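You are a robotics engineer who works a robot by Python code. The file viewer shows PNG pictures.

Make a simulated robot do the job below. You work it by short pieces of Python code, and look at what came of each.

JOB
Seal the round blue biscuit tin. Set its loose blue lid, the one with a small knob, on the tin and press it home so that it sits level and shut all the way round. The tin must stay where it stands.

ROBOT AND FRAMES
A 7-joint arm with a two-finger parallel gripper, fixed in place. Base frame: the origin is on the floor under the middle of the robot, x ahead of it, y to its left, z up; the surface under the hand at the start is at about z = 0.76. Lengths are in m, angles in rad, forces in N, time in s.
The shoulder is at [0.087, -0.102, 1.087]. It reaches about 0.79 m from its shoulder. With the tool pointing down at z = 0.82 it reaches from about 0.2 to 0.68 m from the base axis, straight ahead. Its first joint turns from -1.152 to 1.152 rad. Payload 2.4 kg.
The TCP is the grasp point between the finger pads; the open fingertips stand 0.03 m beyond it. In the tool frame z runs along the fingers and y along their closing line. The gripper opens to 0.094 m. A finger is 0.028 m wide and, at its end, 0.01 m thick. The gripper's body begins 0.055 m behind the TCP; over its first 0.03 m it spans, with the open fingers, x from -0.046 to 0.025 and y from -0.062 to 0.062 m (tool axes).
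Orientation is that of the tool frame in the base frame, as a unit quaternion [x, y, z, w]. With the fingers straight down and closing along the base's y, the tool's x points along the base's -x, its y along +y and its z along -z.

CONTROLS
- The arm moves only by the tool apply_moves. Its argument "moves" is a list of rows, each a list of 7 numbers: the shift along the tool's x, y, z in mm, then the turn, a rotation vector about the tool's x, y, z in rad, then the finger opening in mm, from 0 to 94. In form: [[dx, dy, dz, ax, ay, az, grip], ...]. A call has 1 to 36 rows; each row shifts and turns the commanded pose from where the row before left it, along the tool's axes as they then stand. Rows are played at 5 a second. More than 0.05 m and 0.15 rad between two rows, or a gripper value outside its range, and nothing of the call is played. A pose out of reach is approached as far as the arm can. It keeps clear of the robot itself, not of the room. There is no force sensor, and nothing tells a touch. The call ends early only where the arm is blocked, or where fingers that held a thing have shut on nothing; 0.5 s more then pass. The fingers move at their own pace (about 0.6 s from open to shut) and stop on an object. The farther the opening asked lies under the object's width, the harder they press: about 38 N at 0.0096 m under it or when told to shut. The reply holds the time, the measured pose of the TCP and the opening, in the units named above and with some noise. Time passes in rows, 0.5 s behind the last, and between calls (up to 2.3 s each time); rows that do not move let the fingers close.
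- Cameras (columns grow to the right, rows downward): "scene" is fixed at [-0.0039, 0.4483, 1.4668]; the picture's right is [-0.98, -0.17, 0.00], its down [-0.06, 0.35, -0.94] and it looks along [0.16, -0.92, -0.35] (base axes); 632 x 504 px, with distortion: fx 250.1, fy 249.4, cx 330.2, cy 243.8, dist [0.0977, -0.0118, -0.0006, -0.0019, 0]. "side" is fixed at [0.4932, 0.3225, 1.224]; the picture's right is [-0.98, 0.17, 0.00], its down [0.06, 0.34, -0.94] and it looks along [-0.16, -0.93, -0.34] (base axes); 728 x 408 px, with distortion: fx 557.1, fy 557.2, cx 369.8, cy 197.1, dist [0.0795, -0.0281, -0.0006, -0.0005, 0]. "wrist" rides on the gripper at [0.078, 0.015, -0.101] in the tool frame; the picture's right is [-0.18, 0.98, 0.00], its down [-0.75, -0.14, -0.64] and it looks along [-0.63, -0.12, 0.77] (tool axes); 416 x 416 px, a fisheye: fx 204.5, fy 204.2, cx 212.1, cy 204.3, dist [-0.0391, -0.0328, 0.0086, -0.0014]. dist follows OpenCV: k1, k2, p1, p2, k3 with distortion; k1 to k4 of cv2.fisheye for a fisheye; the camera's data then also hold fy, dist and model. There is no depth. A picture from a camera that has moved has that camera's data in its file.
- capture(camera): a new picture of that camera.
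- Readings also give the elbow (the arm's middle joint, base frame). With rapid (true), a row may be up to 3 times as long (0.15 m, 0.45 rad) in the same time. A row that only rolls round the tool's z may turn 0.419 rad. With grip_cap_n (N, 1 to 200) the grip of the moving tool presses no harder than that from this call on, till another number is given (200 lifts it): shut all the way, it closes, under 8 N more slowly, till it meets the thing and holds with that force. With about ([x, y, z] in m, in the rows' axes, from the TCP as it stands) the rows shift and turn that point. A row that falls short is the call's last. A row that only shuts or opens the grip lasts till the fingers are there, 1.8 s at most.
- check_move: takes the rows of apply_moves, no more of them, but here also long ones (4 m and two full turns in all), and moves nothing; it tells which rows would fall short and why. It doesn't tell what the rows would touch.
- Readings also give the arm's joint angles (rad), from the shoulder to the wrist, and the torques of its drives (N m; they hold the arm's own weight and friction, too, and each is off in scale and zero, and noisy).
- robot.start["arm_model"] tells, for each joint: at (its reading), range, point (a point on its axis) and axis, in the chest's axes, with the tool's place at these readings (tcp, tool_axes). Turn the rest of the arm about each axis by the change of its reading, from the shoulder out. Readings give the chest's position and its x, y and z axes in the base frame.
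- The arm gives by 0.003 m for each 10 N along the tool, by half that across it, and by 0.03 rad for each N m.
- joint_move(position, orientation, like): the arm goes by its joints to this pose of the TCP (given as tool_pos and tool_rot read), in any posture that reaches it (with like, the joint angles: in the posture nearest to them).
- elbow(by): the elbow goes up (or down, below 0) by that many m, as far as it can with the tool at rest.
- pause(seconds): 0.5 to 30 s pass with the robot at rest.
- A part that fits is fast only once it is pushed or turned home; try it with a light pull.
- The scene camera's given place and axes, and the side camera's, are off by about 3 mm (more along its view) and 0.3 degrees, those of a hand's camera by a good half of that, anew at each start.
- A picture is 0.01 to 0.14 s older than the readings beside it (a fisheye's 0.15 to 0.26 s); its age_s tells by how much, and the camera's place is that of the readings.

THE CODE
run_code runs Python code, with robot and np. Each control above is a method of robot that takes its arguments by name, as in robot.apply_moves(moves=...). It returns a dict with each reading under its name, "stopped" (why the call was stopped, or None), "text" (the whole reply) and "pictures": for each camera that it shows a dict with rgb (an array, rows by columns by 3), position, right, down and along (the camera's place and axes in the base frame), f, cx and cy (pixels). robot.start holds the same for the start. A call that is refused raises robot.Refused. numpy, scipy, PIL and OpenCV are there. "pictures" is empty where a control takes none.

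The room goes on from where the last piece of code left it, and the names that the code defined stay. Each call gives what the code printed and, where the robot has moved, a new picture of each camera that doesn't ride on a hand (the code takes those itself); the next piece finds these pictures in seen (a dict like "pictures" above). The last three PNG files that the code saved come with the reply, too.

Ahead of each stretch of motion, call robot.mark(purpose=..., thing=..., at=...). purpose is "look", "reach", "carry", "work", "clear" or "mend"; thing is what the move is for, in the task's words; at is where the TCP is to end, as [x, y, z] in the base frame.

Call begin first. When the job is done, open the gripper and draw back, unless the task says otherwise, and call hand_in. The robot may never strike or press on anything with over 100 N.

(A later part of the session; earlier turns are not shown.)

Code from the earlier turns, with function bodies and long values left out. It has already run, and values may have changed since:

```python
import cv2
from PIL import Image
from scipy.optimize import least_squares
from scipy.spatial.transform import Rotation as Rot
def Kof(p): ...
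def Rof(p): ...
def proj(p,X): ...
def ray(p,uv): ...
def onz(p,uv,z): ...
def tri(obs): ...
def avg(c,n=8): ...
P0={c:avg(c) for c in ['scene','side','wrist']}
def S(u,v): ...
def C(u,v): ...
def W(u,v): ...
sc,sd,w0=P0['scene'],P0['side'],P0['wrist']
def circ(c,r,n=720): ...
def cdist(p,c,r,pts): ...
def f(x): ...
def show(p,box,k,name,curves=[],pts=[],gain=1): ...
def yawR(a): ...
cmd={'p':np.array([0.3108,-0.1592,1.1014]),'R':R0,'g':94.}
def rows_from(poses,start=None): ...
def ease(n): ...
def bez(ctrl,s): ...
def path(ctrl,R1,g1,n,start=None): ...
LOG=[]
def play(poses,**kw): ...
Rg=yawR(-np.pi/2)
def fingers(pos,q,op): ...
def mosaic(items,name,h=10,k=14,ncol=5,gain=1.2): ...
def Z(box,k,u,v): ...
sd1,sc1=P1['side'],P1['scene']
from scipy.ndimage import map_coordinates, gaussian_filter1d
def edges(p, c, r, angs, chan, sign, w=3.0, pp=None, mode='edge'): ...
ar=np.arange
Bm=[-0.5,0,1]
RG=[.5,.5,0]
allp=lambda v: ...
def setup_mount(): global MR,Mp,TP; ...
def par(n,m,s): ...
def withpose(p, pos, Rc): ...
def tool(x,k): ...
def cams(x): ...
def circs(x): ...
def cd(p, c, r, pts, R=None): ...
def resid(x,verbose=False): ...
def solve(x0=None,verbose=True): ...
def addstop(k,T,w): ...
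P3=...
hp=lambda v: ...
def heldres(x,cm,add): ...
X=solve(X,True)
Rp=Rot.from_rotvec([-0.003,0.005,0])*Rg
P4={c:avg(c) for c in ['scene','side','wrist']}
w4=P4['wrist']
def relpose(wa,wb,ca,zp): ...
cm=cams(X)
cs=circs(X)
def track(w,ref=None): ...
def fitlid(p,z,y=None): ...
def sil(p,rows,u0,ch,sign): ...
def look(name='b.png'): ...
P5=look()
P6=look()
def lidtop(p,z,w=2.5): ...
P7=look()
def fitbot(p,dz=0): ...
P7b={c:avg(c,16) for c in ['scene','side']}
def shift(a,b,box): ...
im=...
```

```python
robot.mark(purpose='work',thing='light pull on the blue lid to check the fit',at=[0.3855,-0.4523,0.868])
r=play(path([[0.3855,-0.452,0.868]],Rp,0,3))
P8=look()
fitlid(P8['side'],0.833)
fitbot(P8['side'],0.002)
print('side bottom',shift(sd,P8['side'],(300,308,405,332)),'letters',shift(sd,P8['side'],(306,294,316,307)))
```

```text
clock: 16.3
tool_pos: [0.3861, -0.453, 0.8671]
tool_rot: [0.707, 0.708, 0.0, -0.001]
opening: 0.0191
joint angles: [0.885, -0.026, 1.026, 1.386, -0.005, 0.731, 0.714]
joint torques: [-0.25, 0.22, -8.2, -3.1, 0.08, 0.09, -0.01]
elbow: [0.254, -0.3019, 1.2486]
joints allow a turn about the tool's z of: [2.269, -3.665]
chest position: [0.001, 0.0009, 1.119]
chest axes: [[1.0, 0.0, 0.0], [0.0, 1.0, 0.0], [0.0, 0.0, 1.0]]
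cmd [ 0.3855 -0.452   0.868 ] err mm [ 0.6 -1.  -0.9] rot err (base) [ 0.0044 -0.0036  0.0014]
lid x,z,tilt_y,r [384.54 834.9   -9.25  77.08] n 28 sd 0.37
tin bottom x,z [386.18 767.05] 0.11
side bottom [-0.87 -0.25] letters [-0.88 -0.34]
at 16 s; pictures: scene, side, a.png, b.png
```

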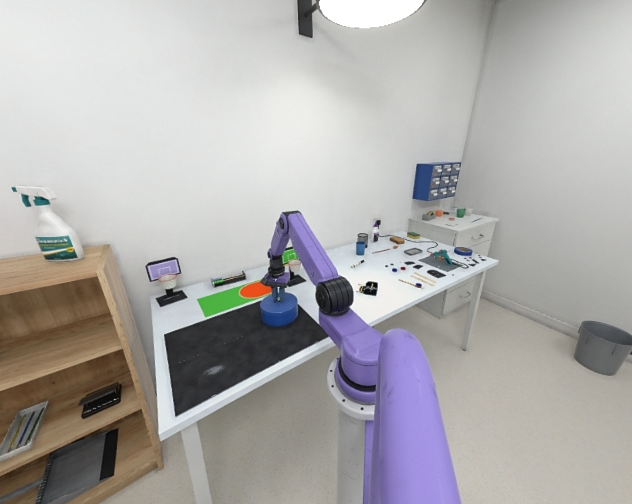

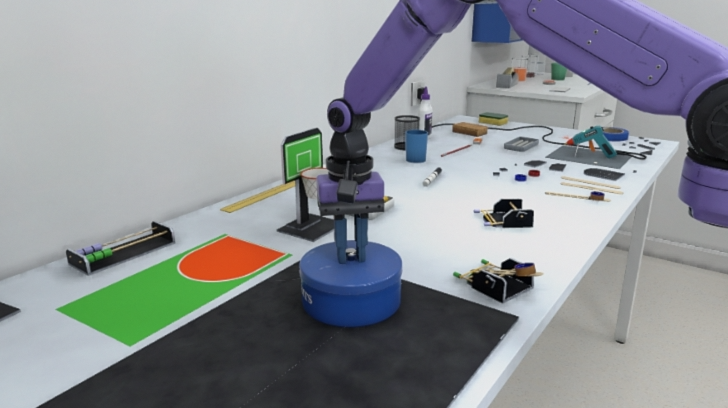

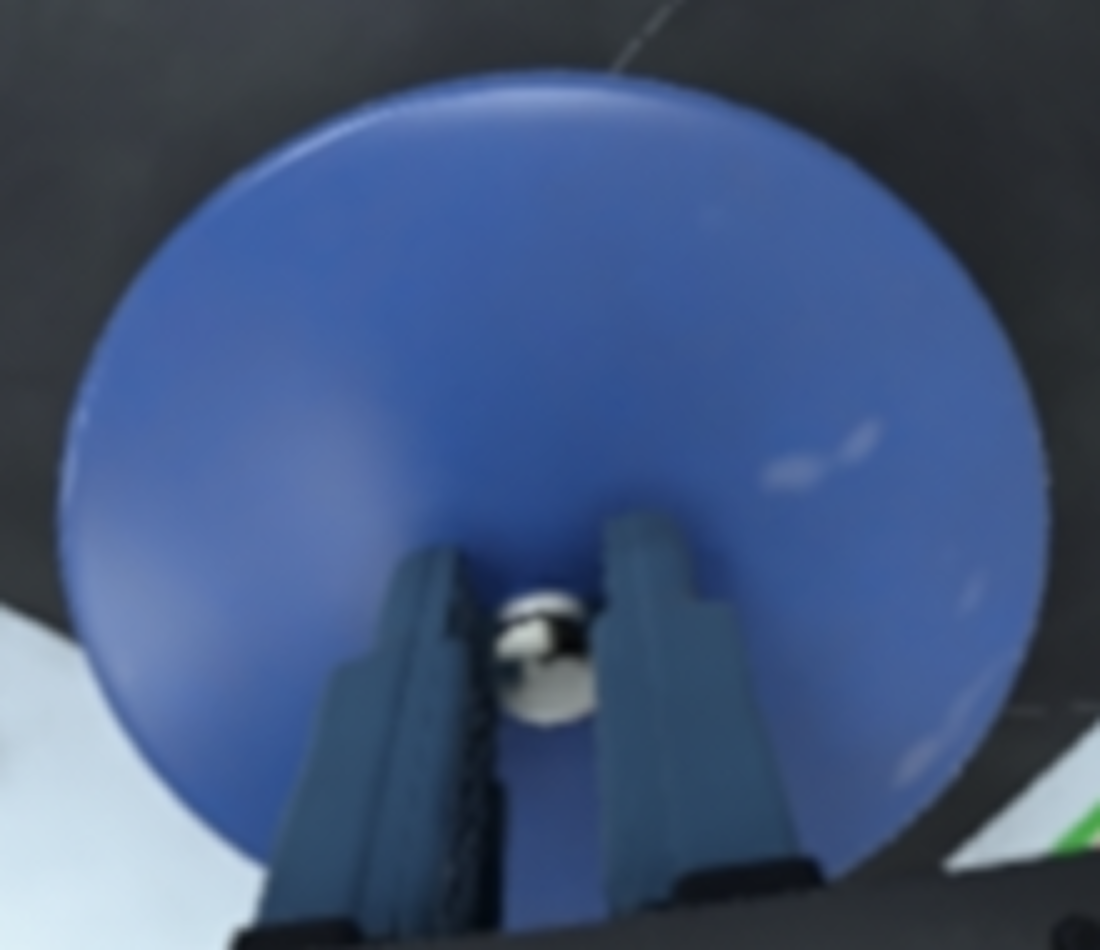

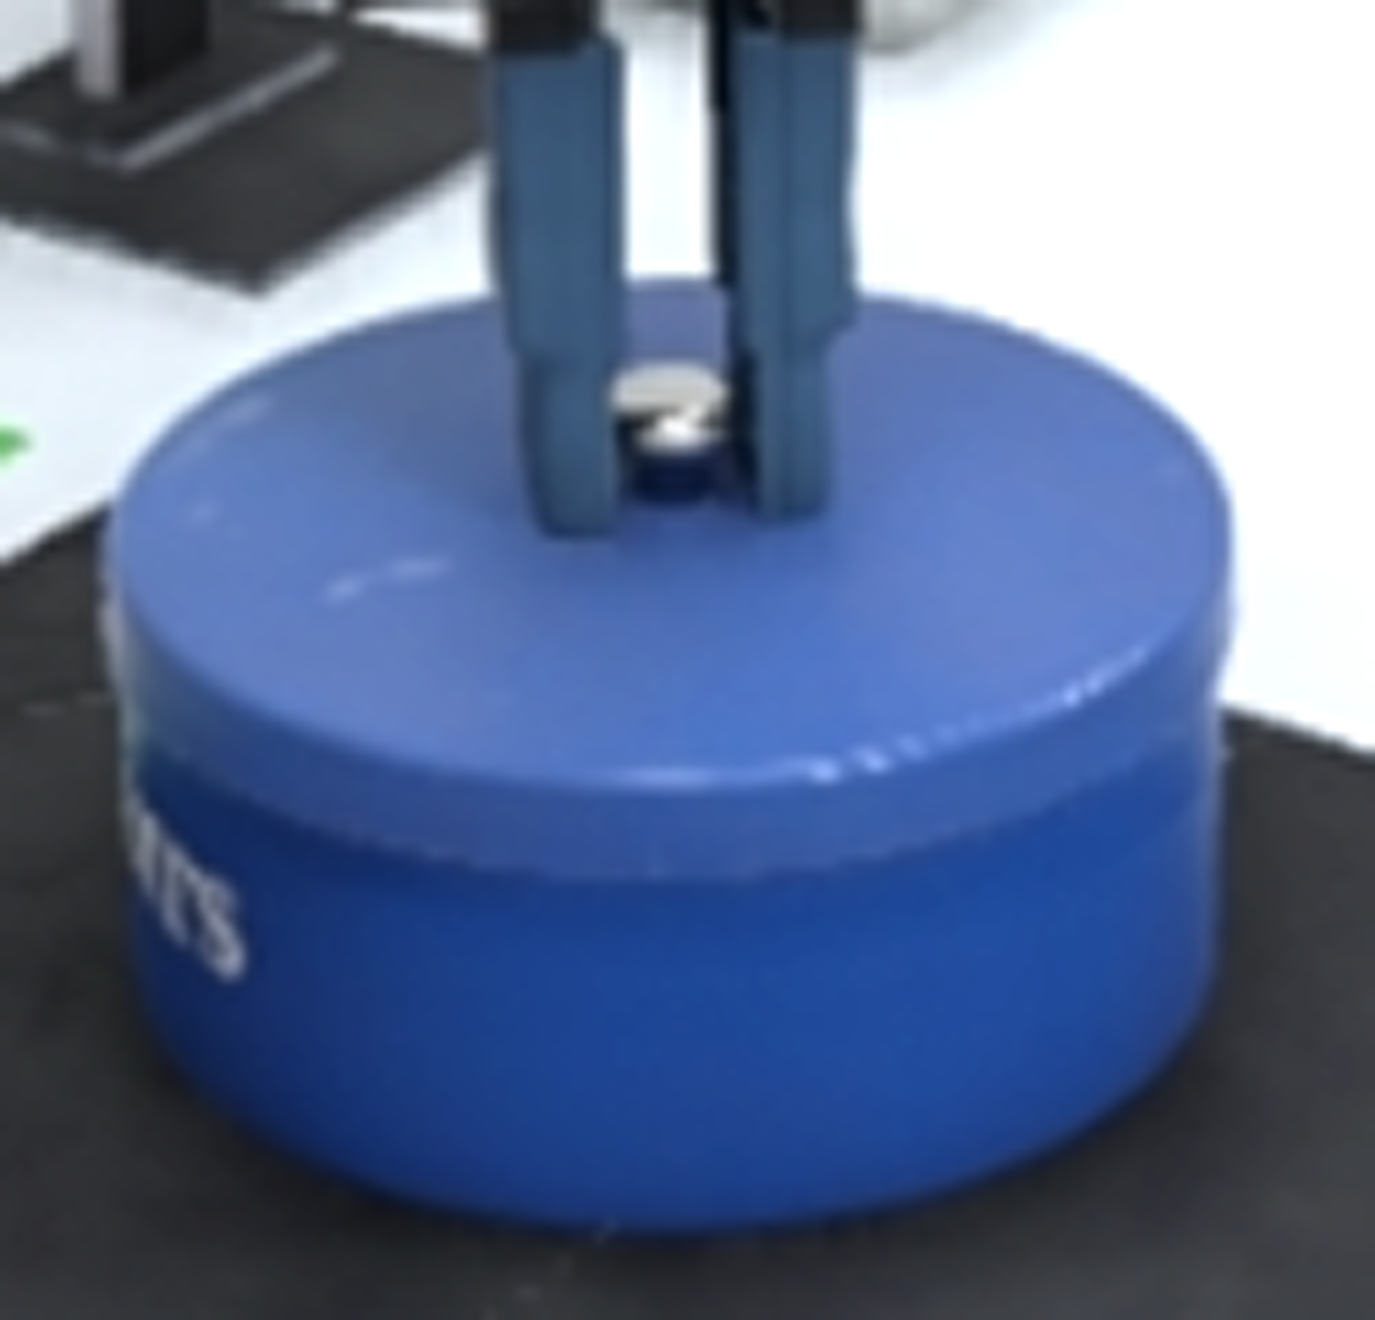

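```python
robot.mark(purpose='work',thing='lift the blue lid clear and press it home again',at=[0.3858,-0.4533,0.857])
po=path([[0.3855,-0.4526,0.878]],Rp,0,4)
st=lambda po:dict(p=po[-1][0],R=po[-1][1],g=po[-1][2])
po+=path([[0.3856,-0.4528,0.858]],Rp,0,6,st(po))
po+=path([[0.3845,-0.4514,0.8355]],Rp,0,7,st(po))
r=play(po)
P9=look()
fitlid(P9['side'],0.8245)
fitbot(P9['side'],0.0)
Pn=P9
print('lid marks',shift(P6['side'],Pn['side'],(316,266,336,280)),'lid right',shift(P6['side'],Pn['side'],(375,244,408,270)),'front',shift(P6['side'],Pn['side'],(320,284,395,305)))
```

```text
clock: 19.8
tool_pos: [0.3868, -0.4541, 0.8593]
tool_rot: [0.707, 0.708, 0.0, 0.0]
opening: 0.0191
joint angles: [0.876, -0.016, 1.045, 1.377, -0.003, 0.719, 0.712]
joint torques: [-0.33, 0.1, -6.46, -2.37, 0.25, -0.3, -0.06]
elbow: [0.2587, -0.306, 1.2418]
joints allow a turn about the tool's z of: [2.443, -3.665]
chest position: [0.0009, 0.001, 1.119]
chest axes: [[1.0, 0.0, 0.0001], [0.0, 1.0, -0.0001], [-0.0001, 0.0001, 1.0]]
stopped in row 16: the arm was blocked; the commanded pose is now the measured one
cmd [ 0.3845 -0.4514  0.8355] err mm [ 2.3 -2.7 23.8] rot err (base) [ 0.003  -0.005   0.0014]
lid x,z,tilt_y,r [387.34 826.59   7.03  79.57] n 28 sd 0.49
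tin bottom x,z [386.43 767.25] 0.11
lid marks [-0.58 -0.83] lid right [-0.52 -0.85] front [-0.85 -0.89]
at 20 s; pictures: scene, side, a.png, b.png
```

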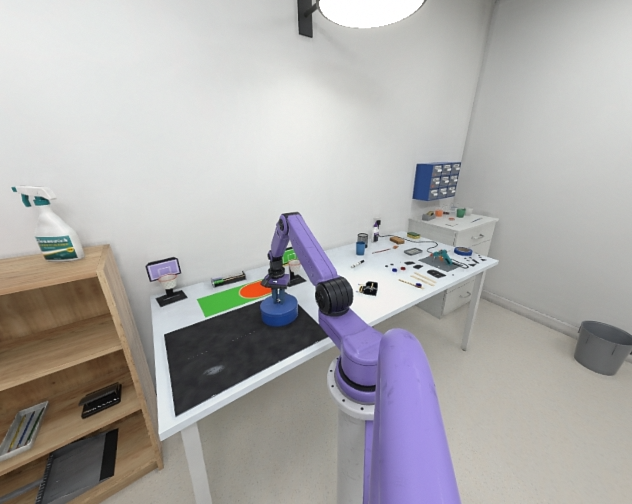

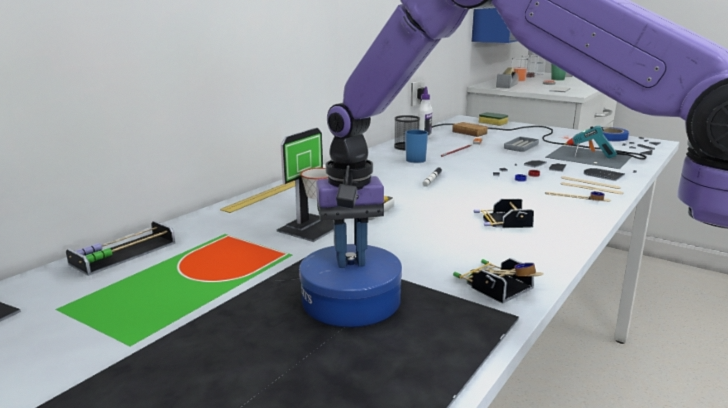

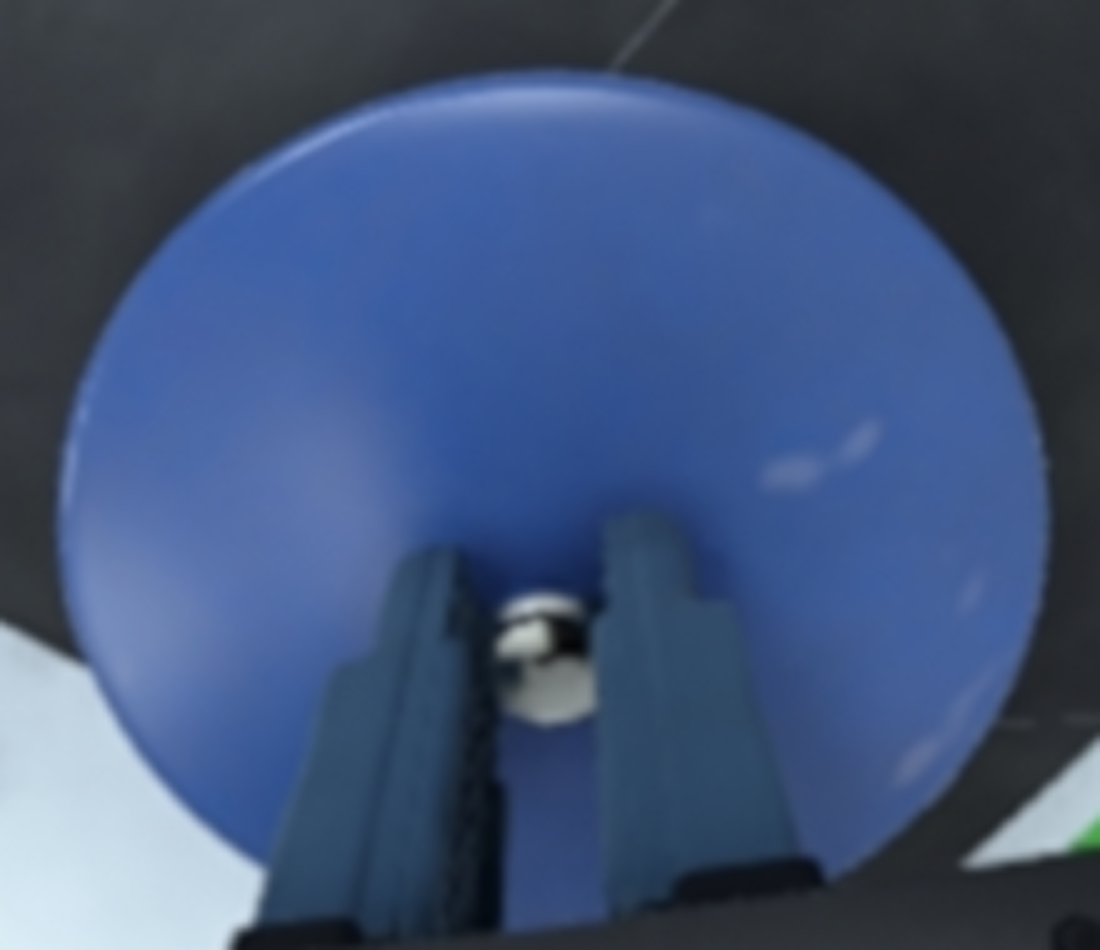

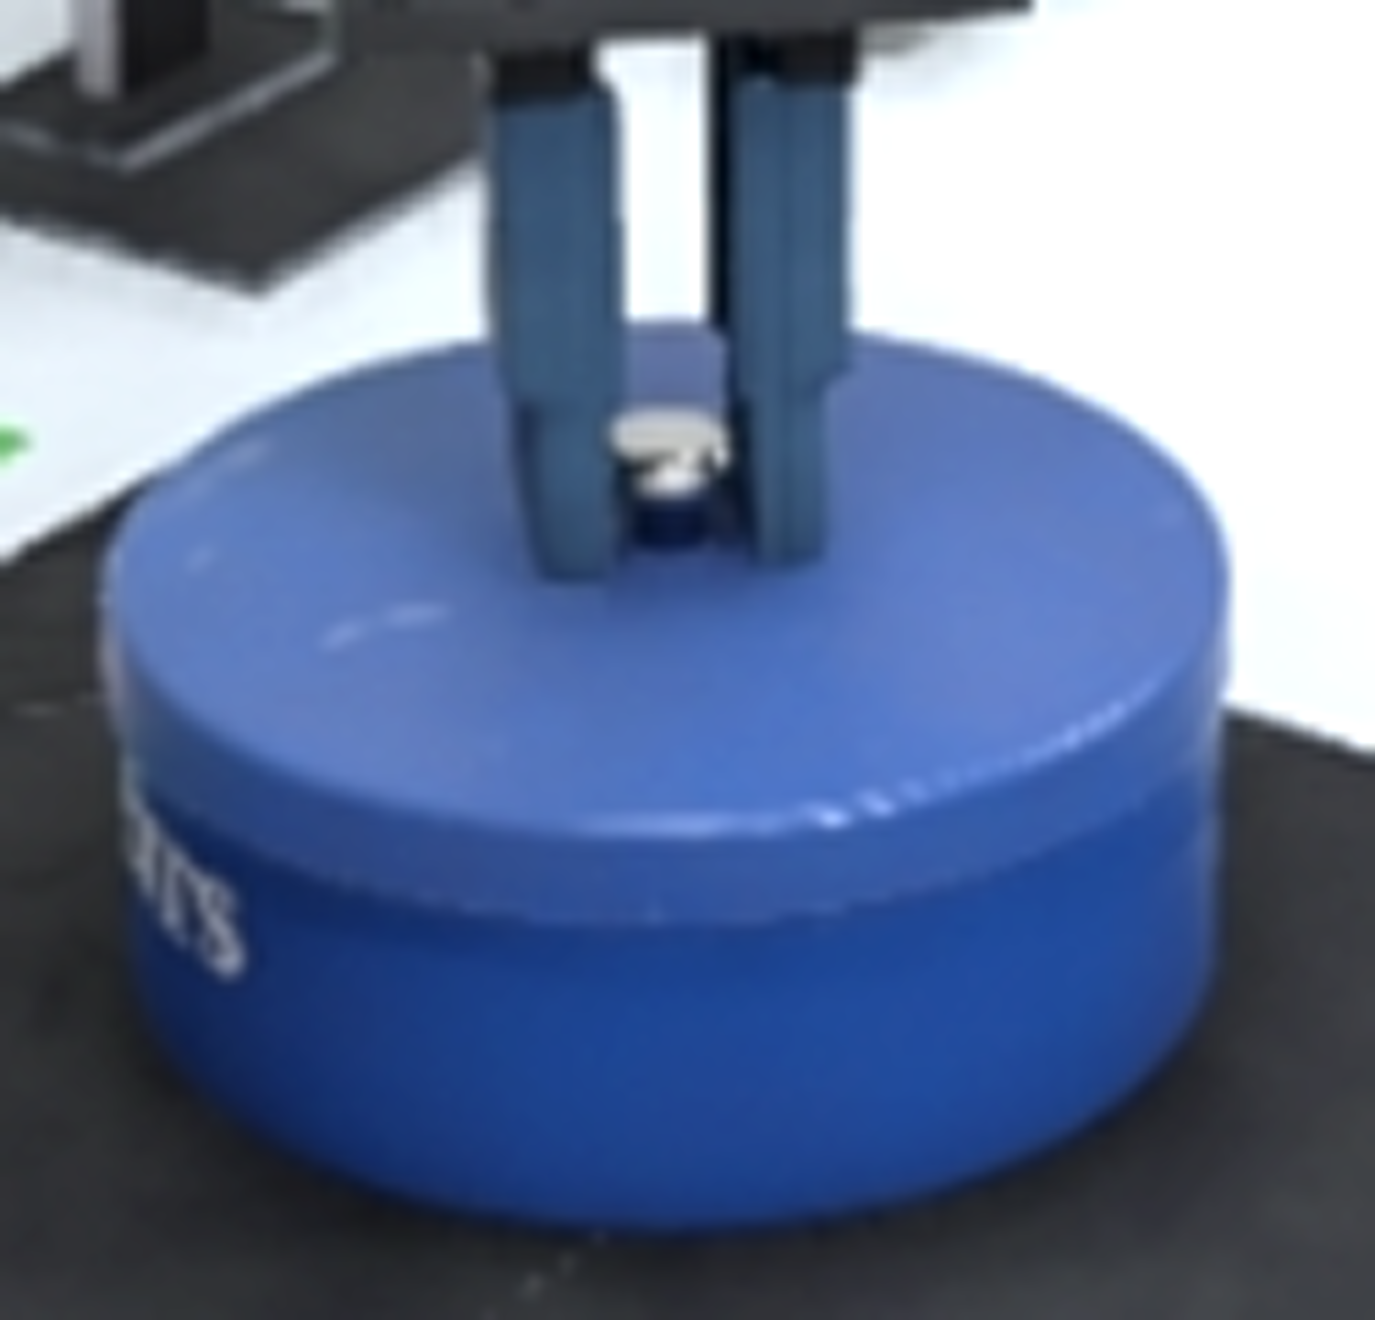

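```python
cmd.update(p=np.array(r['tool_pos']),R=Rot.from_quat(r['tool_rot']))
for n,Pn in [(3,P3),(4,P4),(5,P5),(6,P6),(7,P7),(8,P8),(9,P9)]:
    w=Pn['wrist']; R2=Rot.from_matrix(Rof(w).T)*MR.inv(); p2=w['position']-R2.apply(Mp)
    print(n,np.round(p2*1e3,1),np.round((R2*Rg.inv()).as_rotvec()*1e3,1),'tin',shift(sd,Pn['side'],(300,308,405,332)),shift(sd,Pn['side'],(306,294,316,307)),'lid in wrist',shift(w4,w,(248,125,280,148)),shift(w4,w,(290,110,316,160)),shift(w4,w,(108,90,135,140)))
am=robot.start['arm_model']
def fk(q):
    ax=np.array(am['axis'],float); pt=np.array(am['point'],float); tcp=np.array(am['tcp'],float)
    for i in range(7):
        R=Rot.from_rotvec(ax[i]/np.linalg.norm(ax[i])*(q[i]-am['at'][i])); o=pt[i].copy()
        if i<6: pt[i+1:]=o+R.apply(pt[i+1:]-o); ax[i+1:]=R.apply(ax[i+1:])
        tcp=o+R.apply(tcp-o)
    return ax,pt,tcp
tau0=np.array([-0.25,0.25,-8.15,-3.45,0.09,0.05,-0.03])
def force(r,t0=tau0):
    ax,pt,tcp=fk(r['joint angles']); c=tcp-[0,0,0.018]
    J=np.cross(ax,c-pt); d=np.array(r['joint torques'])-t0; wt=1/np.array([.3,.3,.4,.4,.1,.15,.05])
    F=np.linalg.lstsq(-J*wt[:,None],d*wt,rcond=None)[0]; return np.round(F,1),np.round(d+J@F,2)
for q in LOG[3:]: print(q['tool_pos'],force(q))
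```

```text
3 [ 386.  -456.7  885.4] [0.1 2.4 0.7] tin [-0.05  0.02] [ 0.01 -0.02] lid in wrist [ 0.03 -0.01] [ 0.   -0.15] [ 0.08 -0.15]
4 [ 385.5 -451.7  874.4] [2.7 1.9 0.1] tin [-0.06  0.02] [0.01 0.02] lid in wrist [0. 0.] [ 0. -0.] [ 0. -0.]
5 [ 386.3 -452.5  860. ] [2.7 3.4 0.6] tin [-0.38 -0.01] [-0.37  0.23] lid in wrist [-0.01  0.  ] [-0.04  0.13] [-0.07  0.23]
6 [ 386.7 -452.9  859.7] [1.8 2.5 1. ] tin [-0.65 -0.02] [-0.6   0.16] lid in wrist [-0.03 -0.01] [-0.06  0.04] [-0.1  0.2]
7 [ 386.6 -452.5  865. ] [2.8 2.4 1.7] tin [-0.86 -0.26] [-0.89 -0.3 ] lid in wrist [-0.03 -0.04] [-0.14 -0.27] [-0.27  0.26]
8 [ 387.9 -453.6  868.4] [-0.1  1.2  0.2] tin [-0.87 -0.25] [-0.88 -0.34] lid in wrist [-0.03 -0.05] [-0.12 -0.28] [-0.26  0.25]
9 [ 388.2 -452.8  861.1] [-0.   1.5  1.6] tin [-1.03 -0.35] [-0.98 -0.33] lid in wrist [-0.09 -0.03] [-0.24 -0.18] [-0.33  0.28]
[0.3852, -0.4574, 0.8859] (array([-0.2,  0.5,  0.4]), array([ 0.06, -0.06,  0.08, -0.18,  0.  ,  0.03, -0.03]))
[0.3838, -0.4528, 0.8754] (array([-0.2,  0.1,  0. ]), array([-0.06,  0.1 ,  0.05, -0.12,  0.01,  0.02, -0.02]))
[0.385, -0.4525, 0.8596] (array([-2.4,  1.8,  6.5]), array([-0.15,  0.22,  0.01, -0.03,  0.01,  0.01,  0.02]))
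[0.3854, -0.4529, 0.8594] (array([-6.1,  6.6, 27.9]), array([ 0.01,  0.21, -0.33,  0.77,  0.08, -0.14, -0.03]))
[0.3858, -0.4523, 0.8633] (array([ 0.2, -0.3, -0.4]), array([-0.01, -0.02, -0.05,  0.12, -0.01, -0.02,  0.02]))
[0.3861, -0.453, 0.8671] (array([ 0.2, -0.3, -0.1]), array([-0.  , -0.03, -0.1 ,  0.22, -0.01, -0.04,  0.02]))
[0.3868, -0.4541, 0.8593] (array([-1.1,  0.6,  4.9]), array([ 0.18,  0.05, -0.25,  0.57,  0.1 , -0.11, -0.03]))
at 20 s; pictures: none, as the robot has not moved
```

```python
tgt=cmd['p']+[0,0,0.0048]
robot.mark(purpose='work',thing='light pull on the blue lid to check the fit',at=list(map(float,tgt)))
r=play(path([tgt],cmd['R'],0,4))
P10=look()
Pn=P10
print(force(r))
fitlid(Pn['side'],0.829); fitbot(Pn['side'],0.002)
print('lid marks',shift(P9['side'],Pn['side'],(316,266,336,280)),'tin',shift(P9['side'],Pn['side'],(300,308,405,332)),shift(P9['side'],Pn['side'],(306,294,316,307)))
```

```text
clock: 20.9
tool_pos: [0.3863, -0.455, 0.8616]
tool_rot: [0.707, 0.708, -0.001, -0.002]
opening: 0.0191
joint angles: [0.876, -0.016, 1.04, 1.374, -0.005, 0.73, 0.712]
joint torques: [-0.07, 0.26, -8.48, -3.51, 0.14, -0.12, -0.02]
elbow: [0.257, -0.3009, 1.2462]
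joints allow a turn about the tool's z of: [2.443, -3.665]
chest position: [0.001, 0.0009, 1.119]
chest axes: [[1.0, 0.0, 0.0], [0.0, 1.0, 0.0], [0.0, 0.0, 1.0]]
cmd [ 0.3868 -0.4541  0.8641] err mm [-0.5 -0.9 -2.5] rot err (base) [0.0014 0.0042 0.    ]
(array([-0.3,  0.5, -0.2]), array([ 0.14, -0.02, -0.09,  0.21,  0.06, -0.04,  0.01]))
lid x,z,tilt_y,r [ 3.8600e+02  8.3039e+02 -6.3000e-01  7.7770e+01] n 28 sd 0.56
tin bottom x,z [386.48 767.32] 0.1
lid marks [-0.12 -1.62] tin [-0.03 -0.04] [-0.03 -0.07]
at 21 s; pictures: scene, side, a.png, b.png
```

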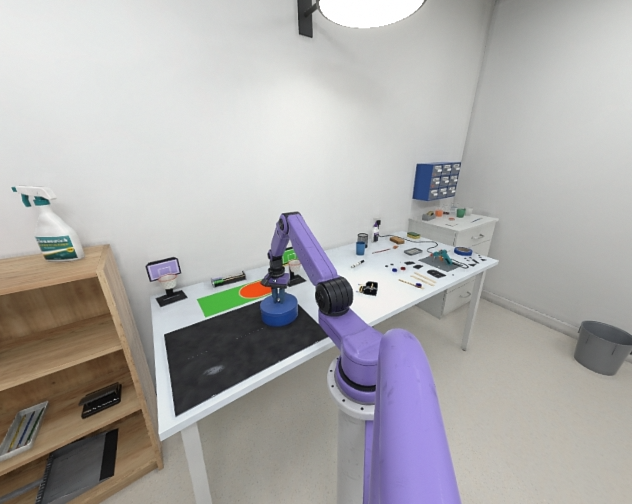

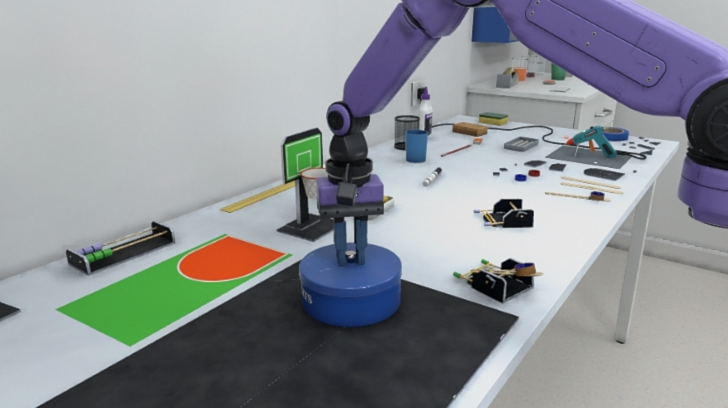

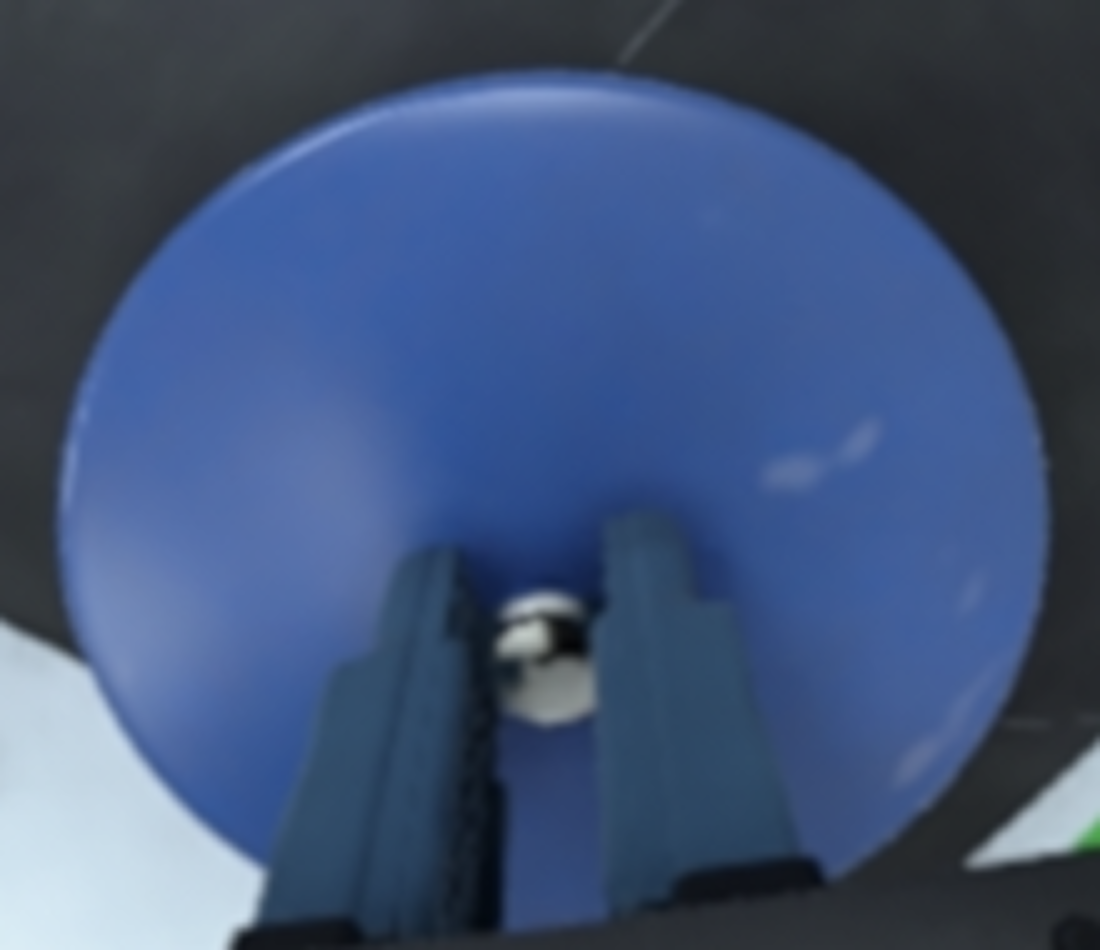

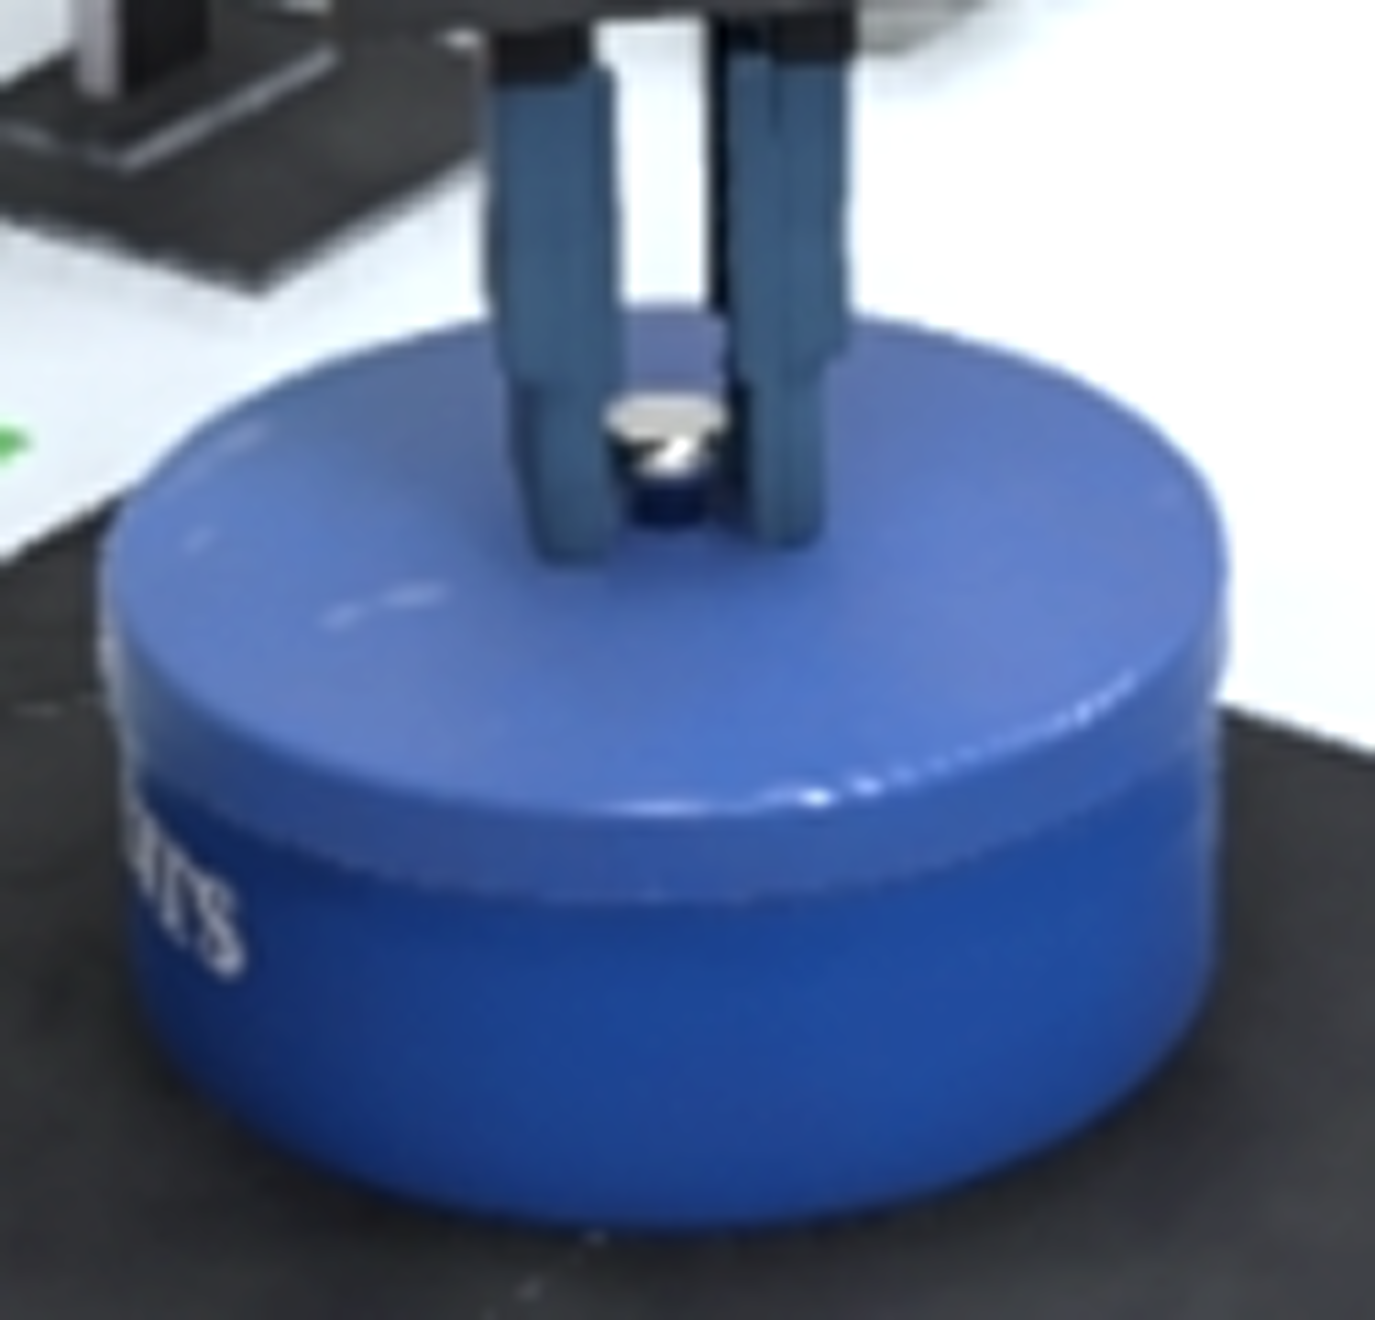

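```python
cmd['p']=np.array([0.3859,-0.4543,0.8623])
Rq=cmd['R']
robot.mark(purpose='work',thing='lift the blue lid clear and press it home again',at=[0.3862,-0.454,0.858])
po=path([[0.3865,-0.4536,0.893]],Rq,0,5)
po+=path([[0.3865,-0.4536,0.861]],Rq,0,7,st(po))
r=play(po)
P11=look(); Pn=P11
def report(Pn,r):
    print('force',force(r))
    print('vs P6: lid marks',shift(P6['side'],Pn['side'],(316,266,336,280)),'right',shift(P6['side'],Pn['side'],(375,244,408,270)),'front',shift(P6['side'],Pn['side'],(320,284,395,305)),'tin',shift(P6['side'],Pn['side'],(300,308,405,332)))
    w=Pn['wrist']; R2=Rot.from_matrix(Rof(w).T)*MR.inv(); p2=w['position']-R2.apply(Mp)
    print('tcp by cam',np.round(p2*1e3,1),np.round((R2*Rg.inv()).as_rotvec()*1e3,1))
report(Pn,r)
```

```text
clock: 23.7
tool_pos: [0.3868, -0.4544, 0.8625]
tool_rot: [0.707, 0.708, 0.0, -0.001]
opening: 0.0191
joint angles: [0.869, -0.005, 1.042, 1.377, -0.005, 0.726, 0.71]
joint torques: [-0.42, 0.25, -8.46, -3.3, 0.13, -0.12, 0.02]
elbow: [0.2586, -0.3029, 1.2418]
joints allow a turn about the tool's z of: [2.443, -3.665]
chest position: [0.001, 0.0009, 1.119]
chest axes: [[1.0, 0.0, 0.0], [0.0, 1.0, 0.0], [0.0, 0.0, 1.0]]
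cmd [ 0.3865 -0.4536  0.861 ] err mm [ 0.3 -0.8  1.5] rot err (base) [0.0014 0.0014 0.    ]
force (array([-0.5,  0.2, -0.1]), array([-0.05,  0.09, -0.15,  0.35,  0.01, -0.06,  0.05]))
vs P6: lid marks [-0.71 -1.76] right [-0.61 -1.8 ] front [-0.79 -2.02] tin [-0.46 -0.38]
tcp by cam [ 386.9 -453.6  861.9] [ 0.5  1.6 -0.3]
at 24 s; pictures: scene, side, a.png, b.png
```

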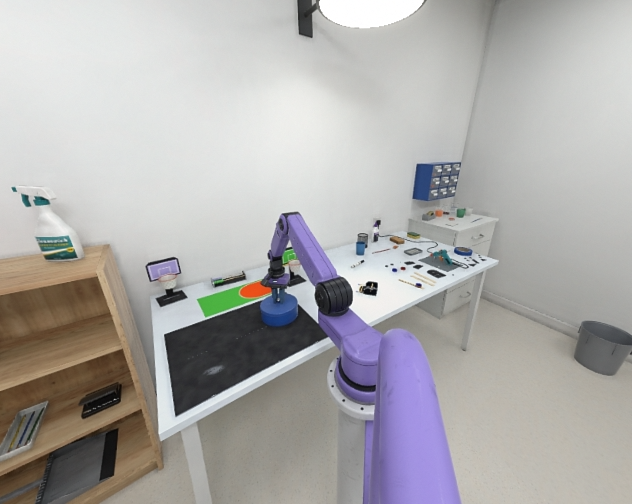

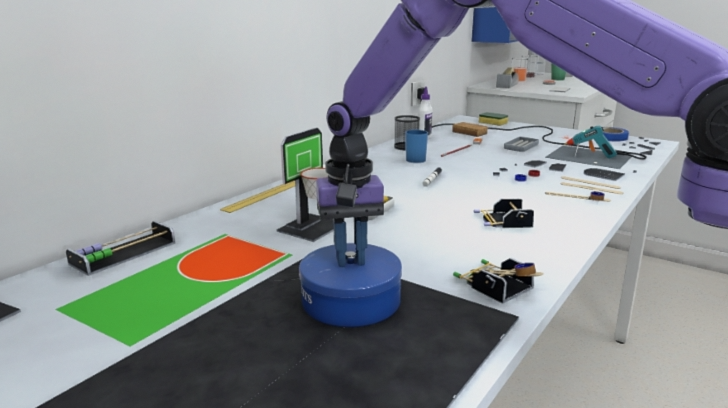

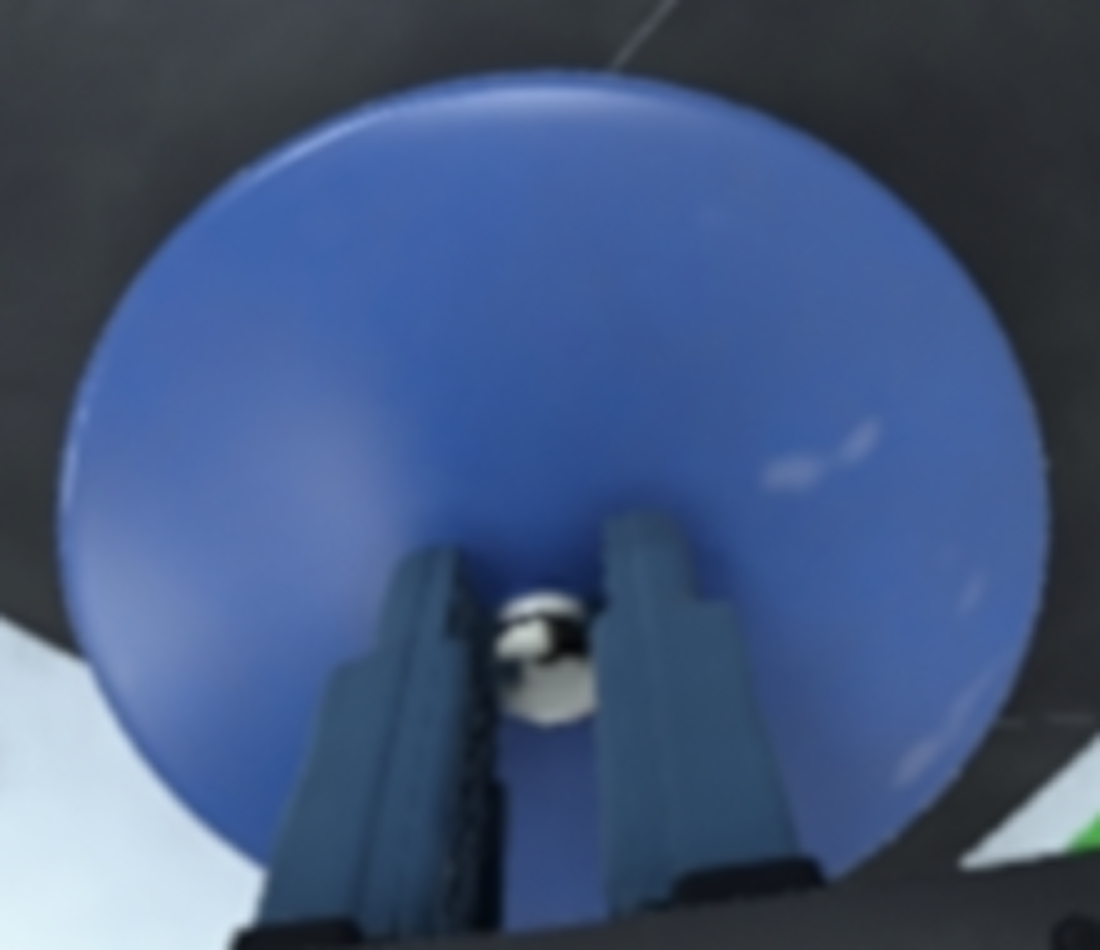

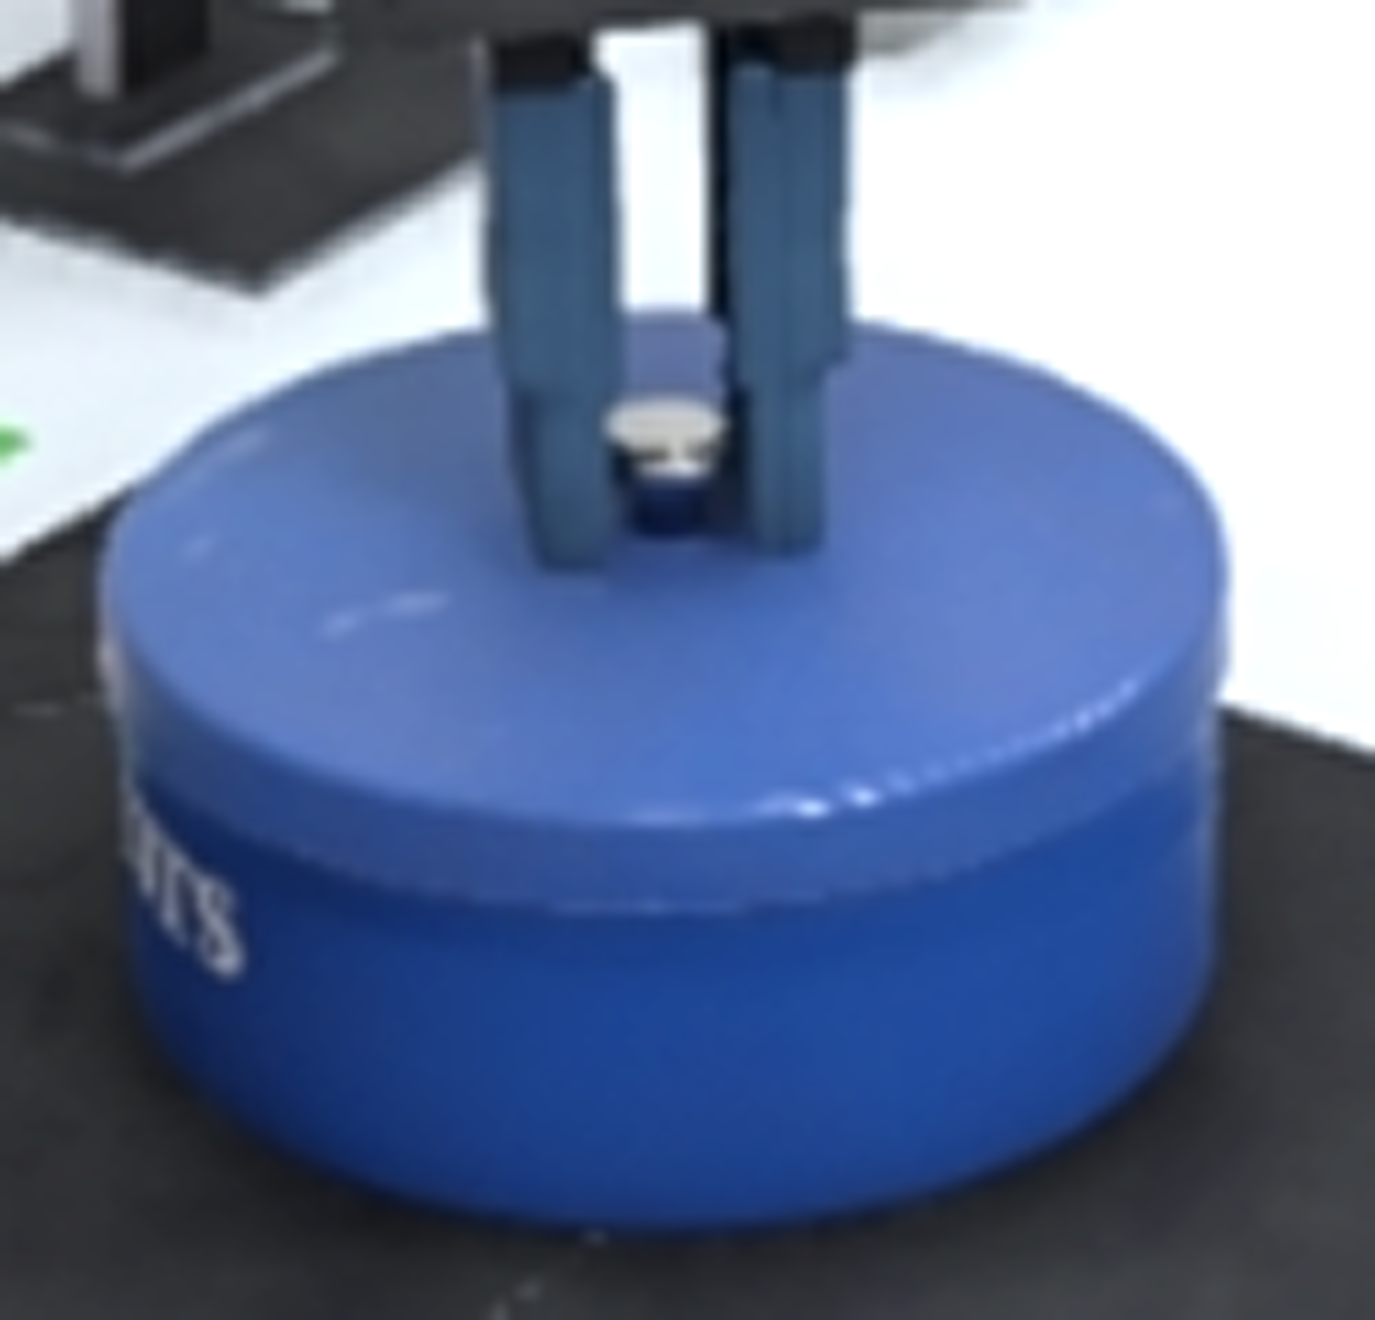

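```python
inw=np.array([-0.654,0.756,0])
base=np.array([0.3860,-0.4531,0.8592])
robot.mark(purpose='work',thing='press the blue lid home on the tin',at=[0.3862,-0.454,0.857])
STEP=[]
def press_to(lag,n):
    r=play(path([base+inw*0.11*lag-[0,0,lag]],Rq,0,n))
    Pn={c:avg(c,4) for c in ['side','wrist']}; report(Pn,r); STEP.append((lag,r,Pn)); return r,Pn
for lag,n in [(0.009,3),(0.017,3)]:
    r,Pn=press_to(lag,n)
    if r['stopped']: break
show(Pn['side'],(290,215,415,335),11,'b.png',gain=1.3)
```

```text
clock: 24.5
tool_pos: [0.3855, -0.4541, 0.8592]
tool_rot: [0.707, 0.708, 0.0, 0.0]
opening: 0.0191
joint angles: [0.867, -0.005, 1.049, 1.377, -0.003, 0.717, 0.709]
joint torques: [-1.02, 0.0, -1.61, -1.43, 0.4, -0.91, -0.08]
elbow: [0.2605, -0.3035, 1.2425]
joints allow a turn about the tool's z of: [2.443, -3.665]
chest position: [0.0007, 0.0012, 1.119]
chest axes: [[1.0, 0.0, 0.0003], [0.0, 1.0, -0.0003], [-0.0003, 0.0003, 1.0]]
cmd [ 0.38535254 -0.45235156  0.8502    ] err mm [ 0.1 -1.7  9. ] rot err (base) [0. 0. 0.]
force (array([-3.7,  2.3, 17. ]), array([ 0.  ,  0.35, -0.15,  0.35,  0.12, -0.06, -0.05]))
vs P6: lid marks [-0.53 -0.23] right [-0.57 -0.27] front [-0.63 -0.21] tin [-0.52 -0.31]
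tcp by cam [ 387.8 -454.5  858.5] [ 0.7 -0.   0.4]
clock: 25.4
tool_pos: [0.3857, -0.4542, 0.8591]
tool_rot: [0.707, 0.708, -0.002, 0.0]
opening: 0.0191
joint angles: [0.866, -0.003, 1.049, 1.375, -0.003, 0.716, 0.709]
joint torques: [-0.67, 0.19, 3.77, 1.41, 0.13, -1.32, 0.03]
elbow: [0.2605, -0.3035, 1.2425]
joints allow a turn about the tool's z of: [2.443, -3.665]
chest position: [0.0006, 0.0014, 1.119]
chest axes: [[1.0, 0.0, 0.0004], [0.0, 1.0, -0.0005], [-0.0004, 0.0005, 1.0]]
cmd [ 0.38477702 -0.45168628  0.8422    ] err mm [ 0.9 -2.5 16.9] rot err (base) [-0.0028  0.0028  0.    ]
force (array([-3.9,  3.9, 30.1]), array([-0.16,  0.14, -0.47,  1.12, -0.03, -0.21,  0.06]))
vs P6: lid marks [-0.65 -0.21] right [-0.7 -0.2] front [-0.86 -0.21] tin [-0.63 -0.3 ]
tcp by cam [ 388.  -454.6  858.3] [-1.2 -0.8  0.5]
at 25 s; pictures: scene, side, b.png
```

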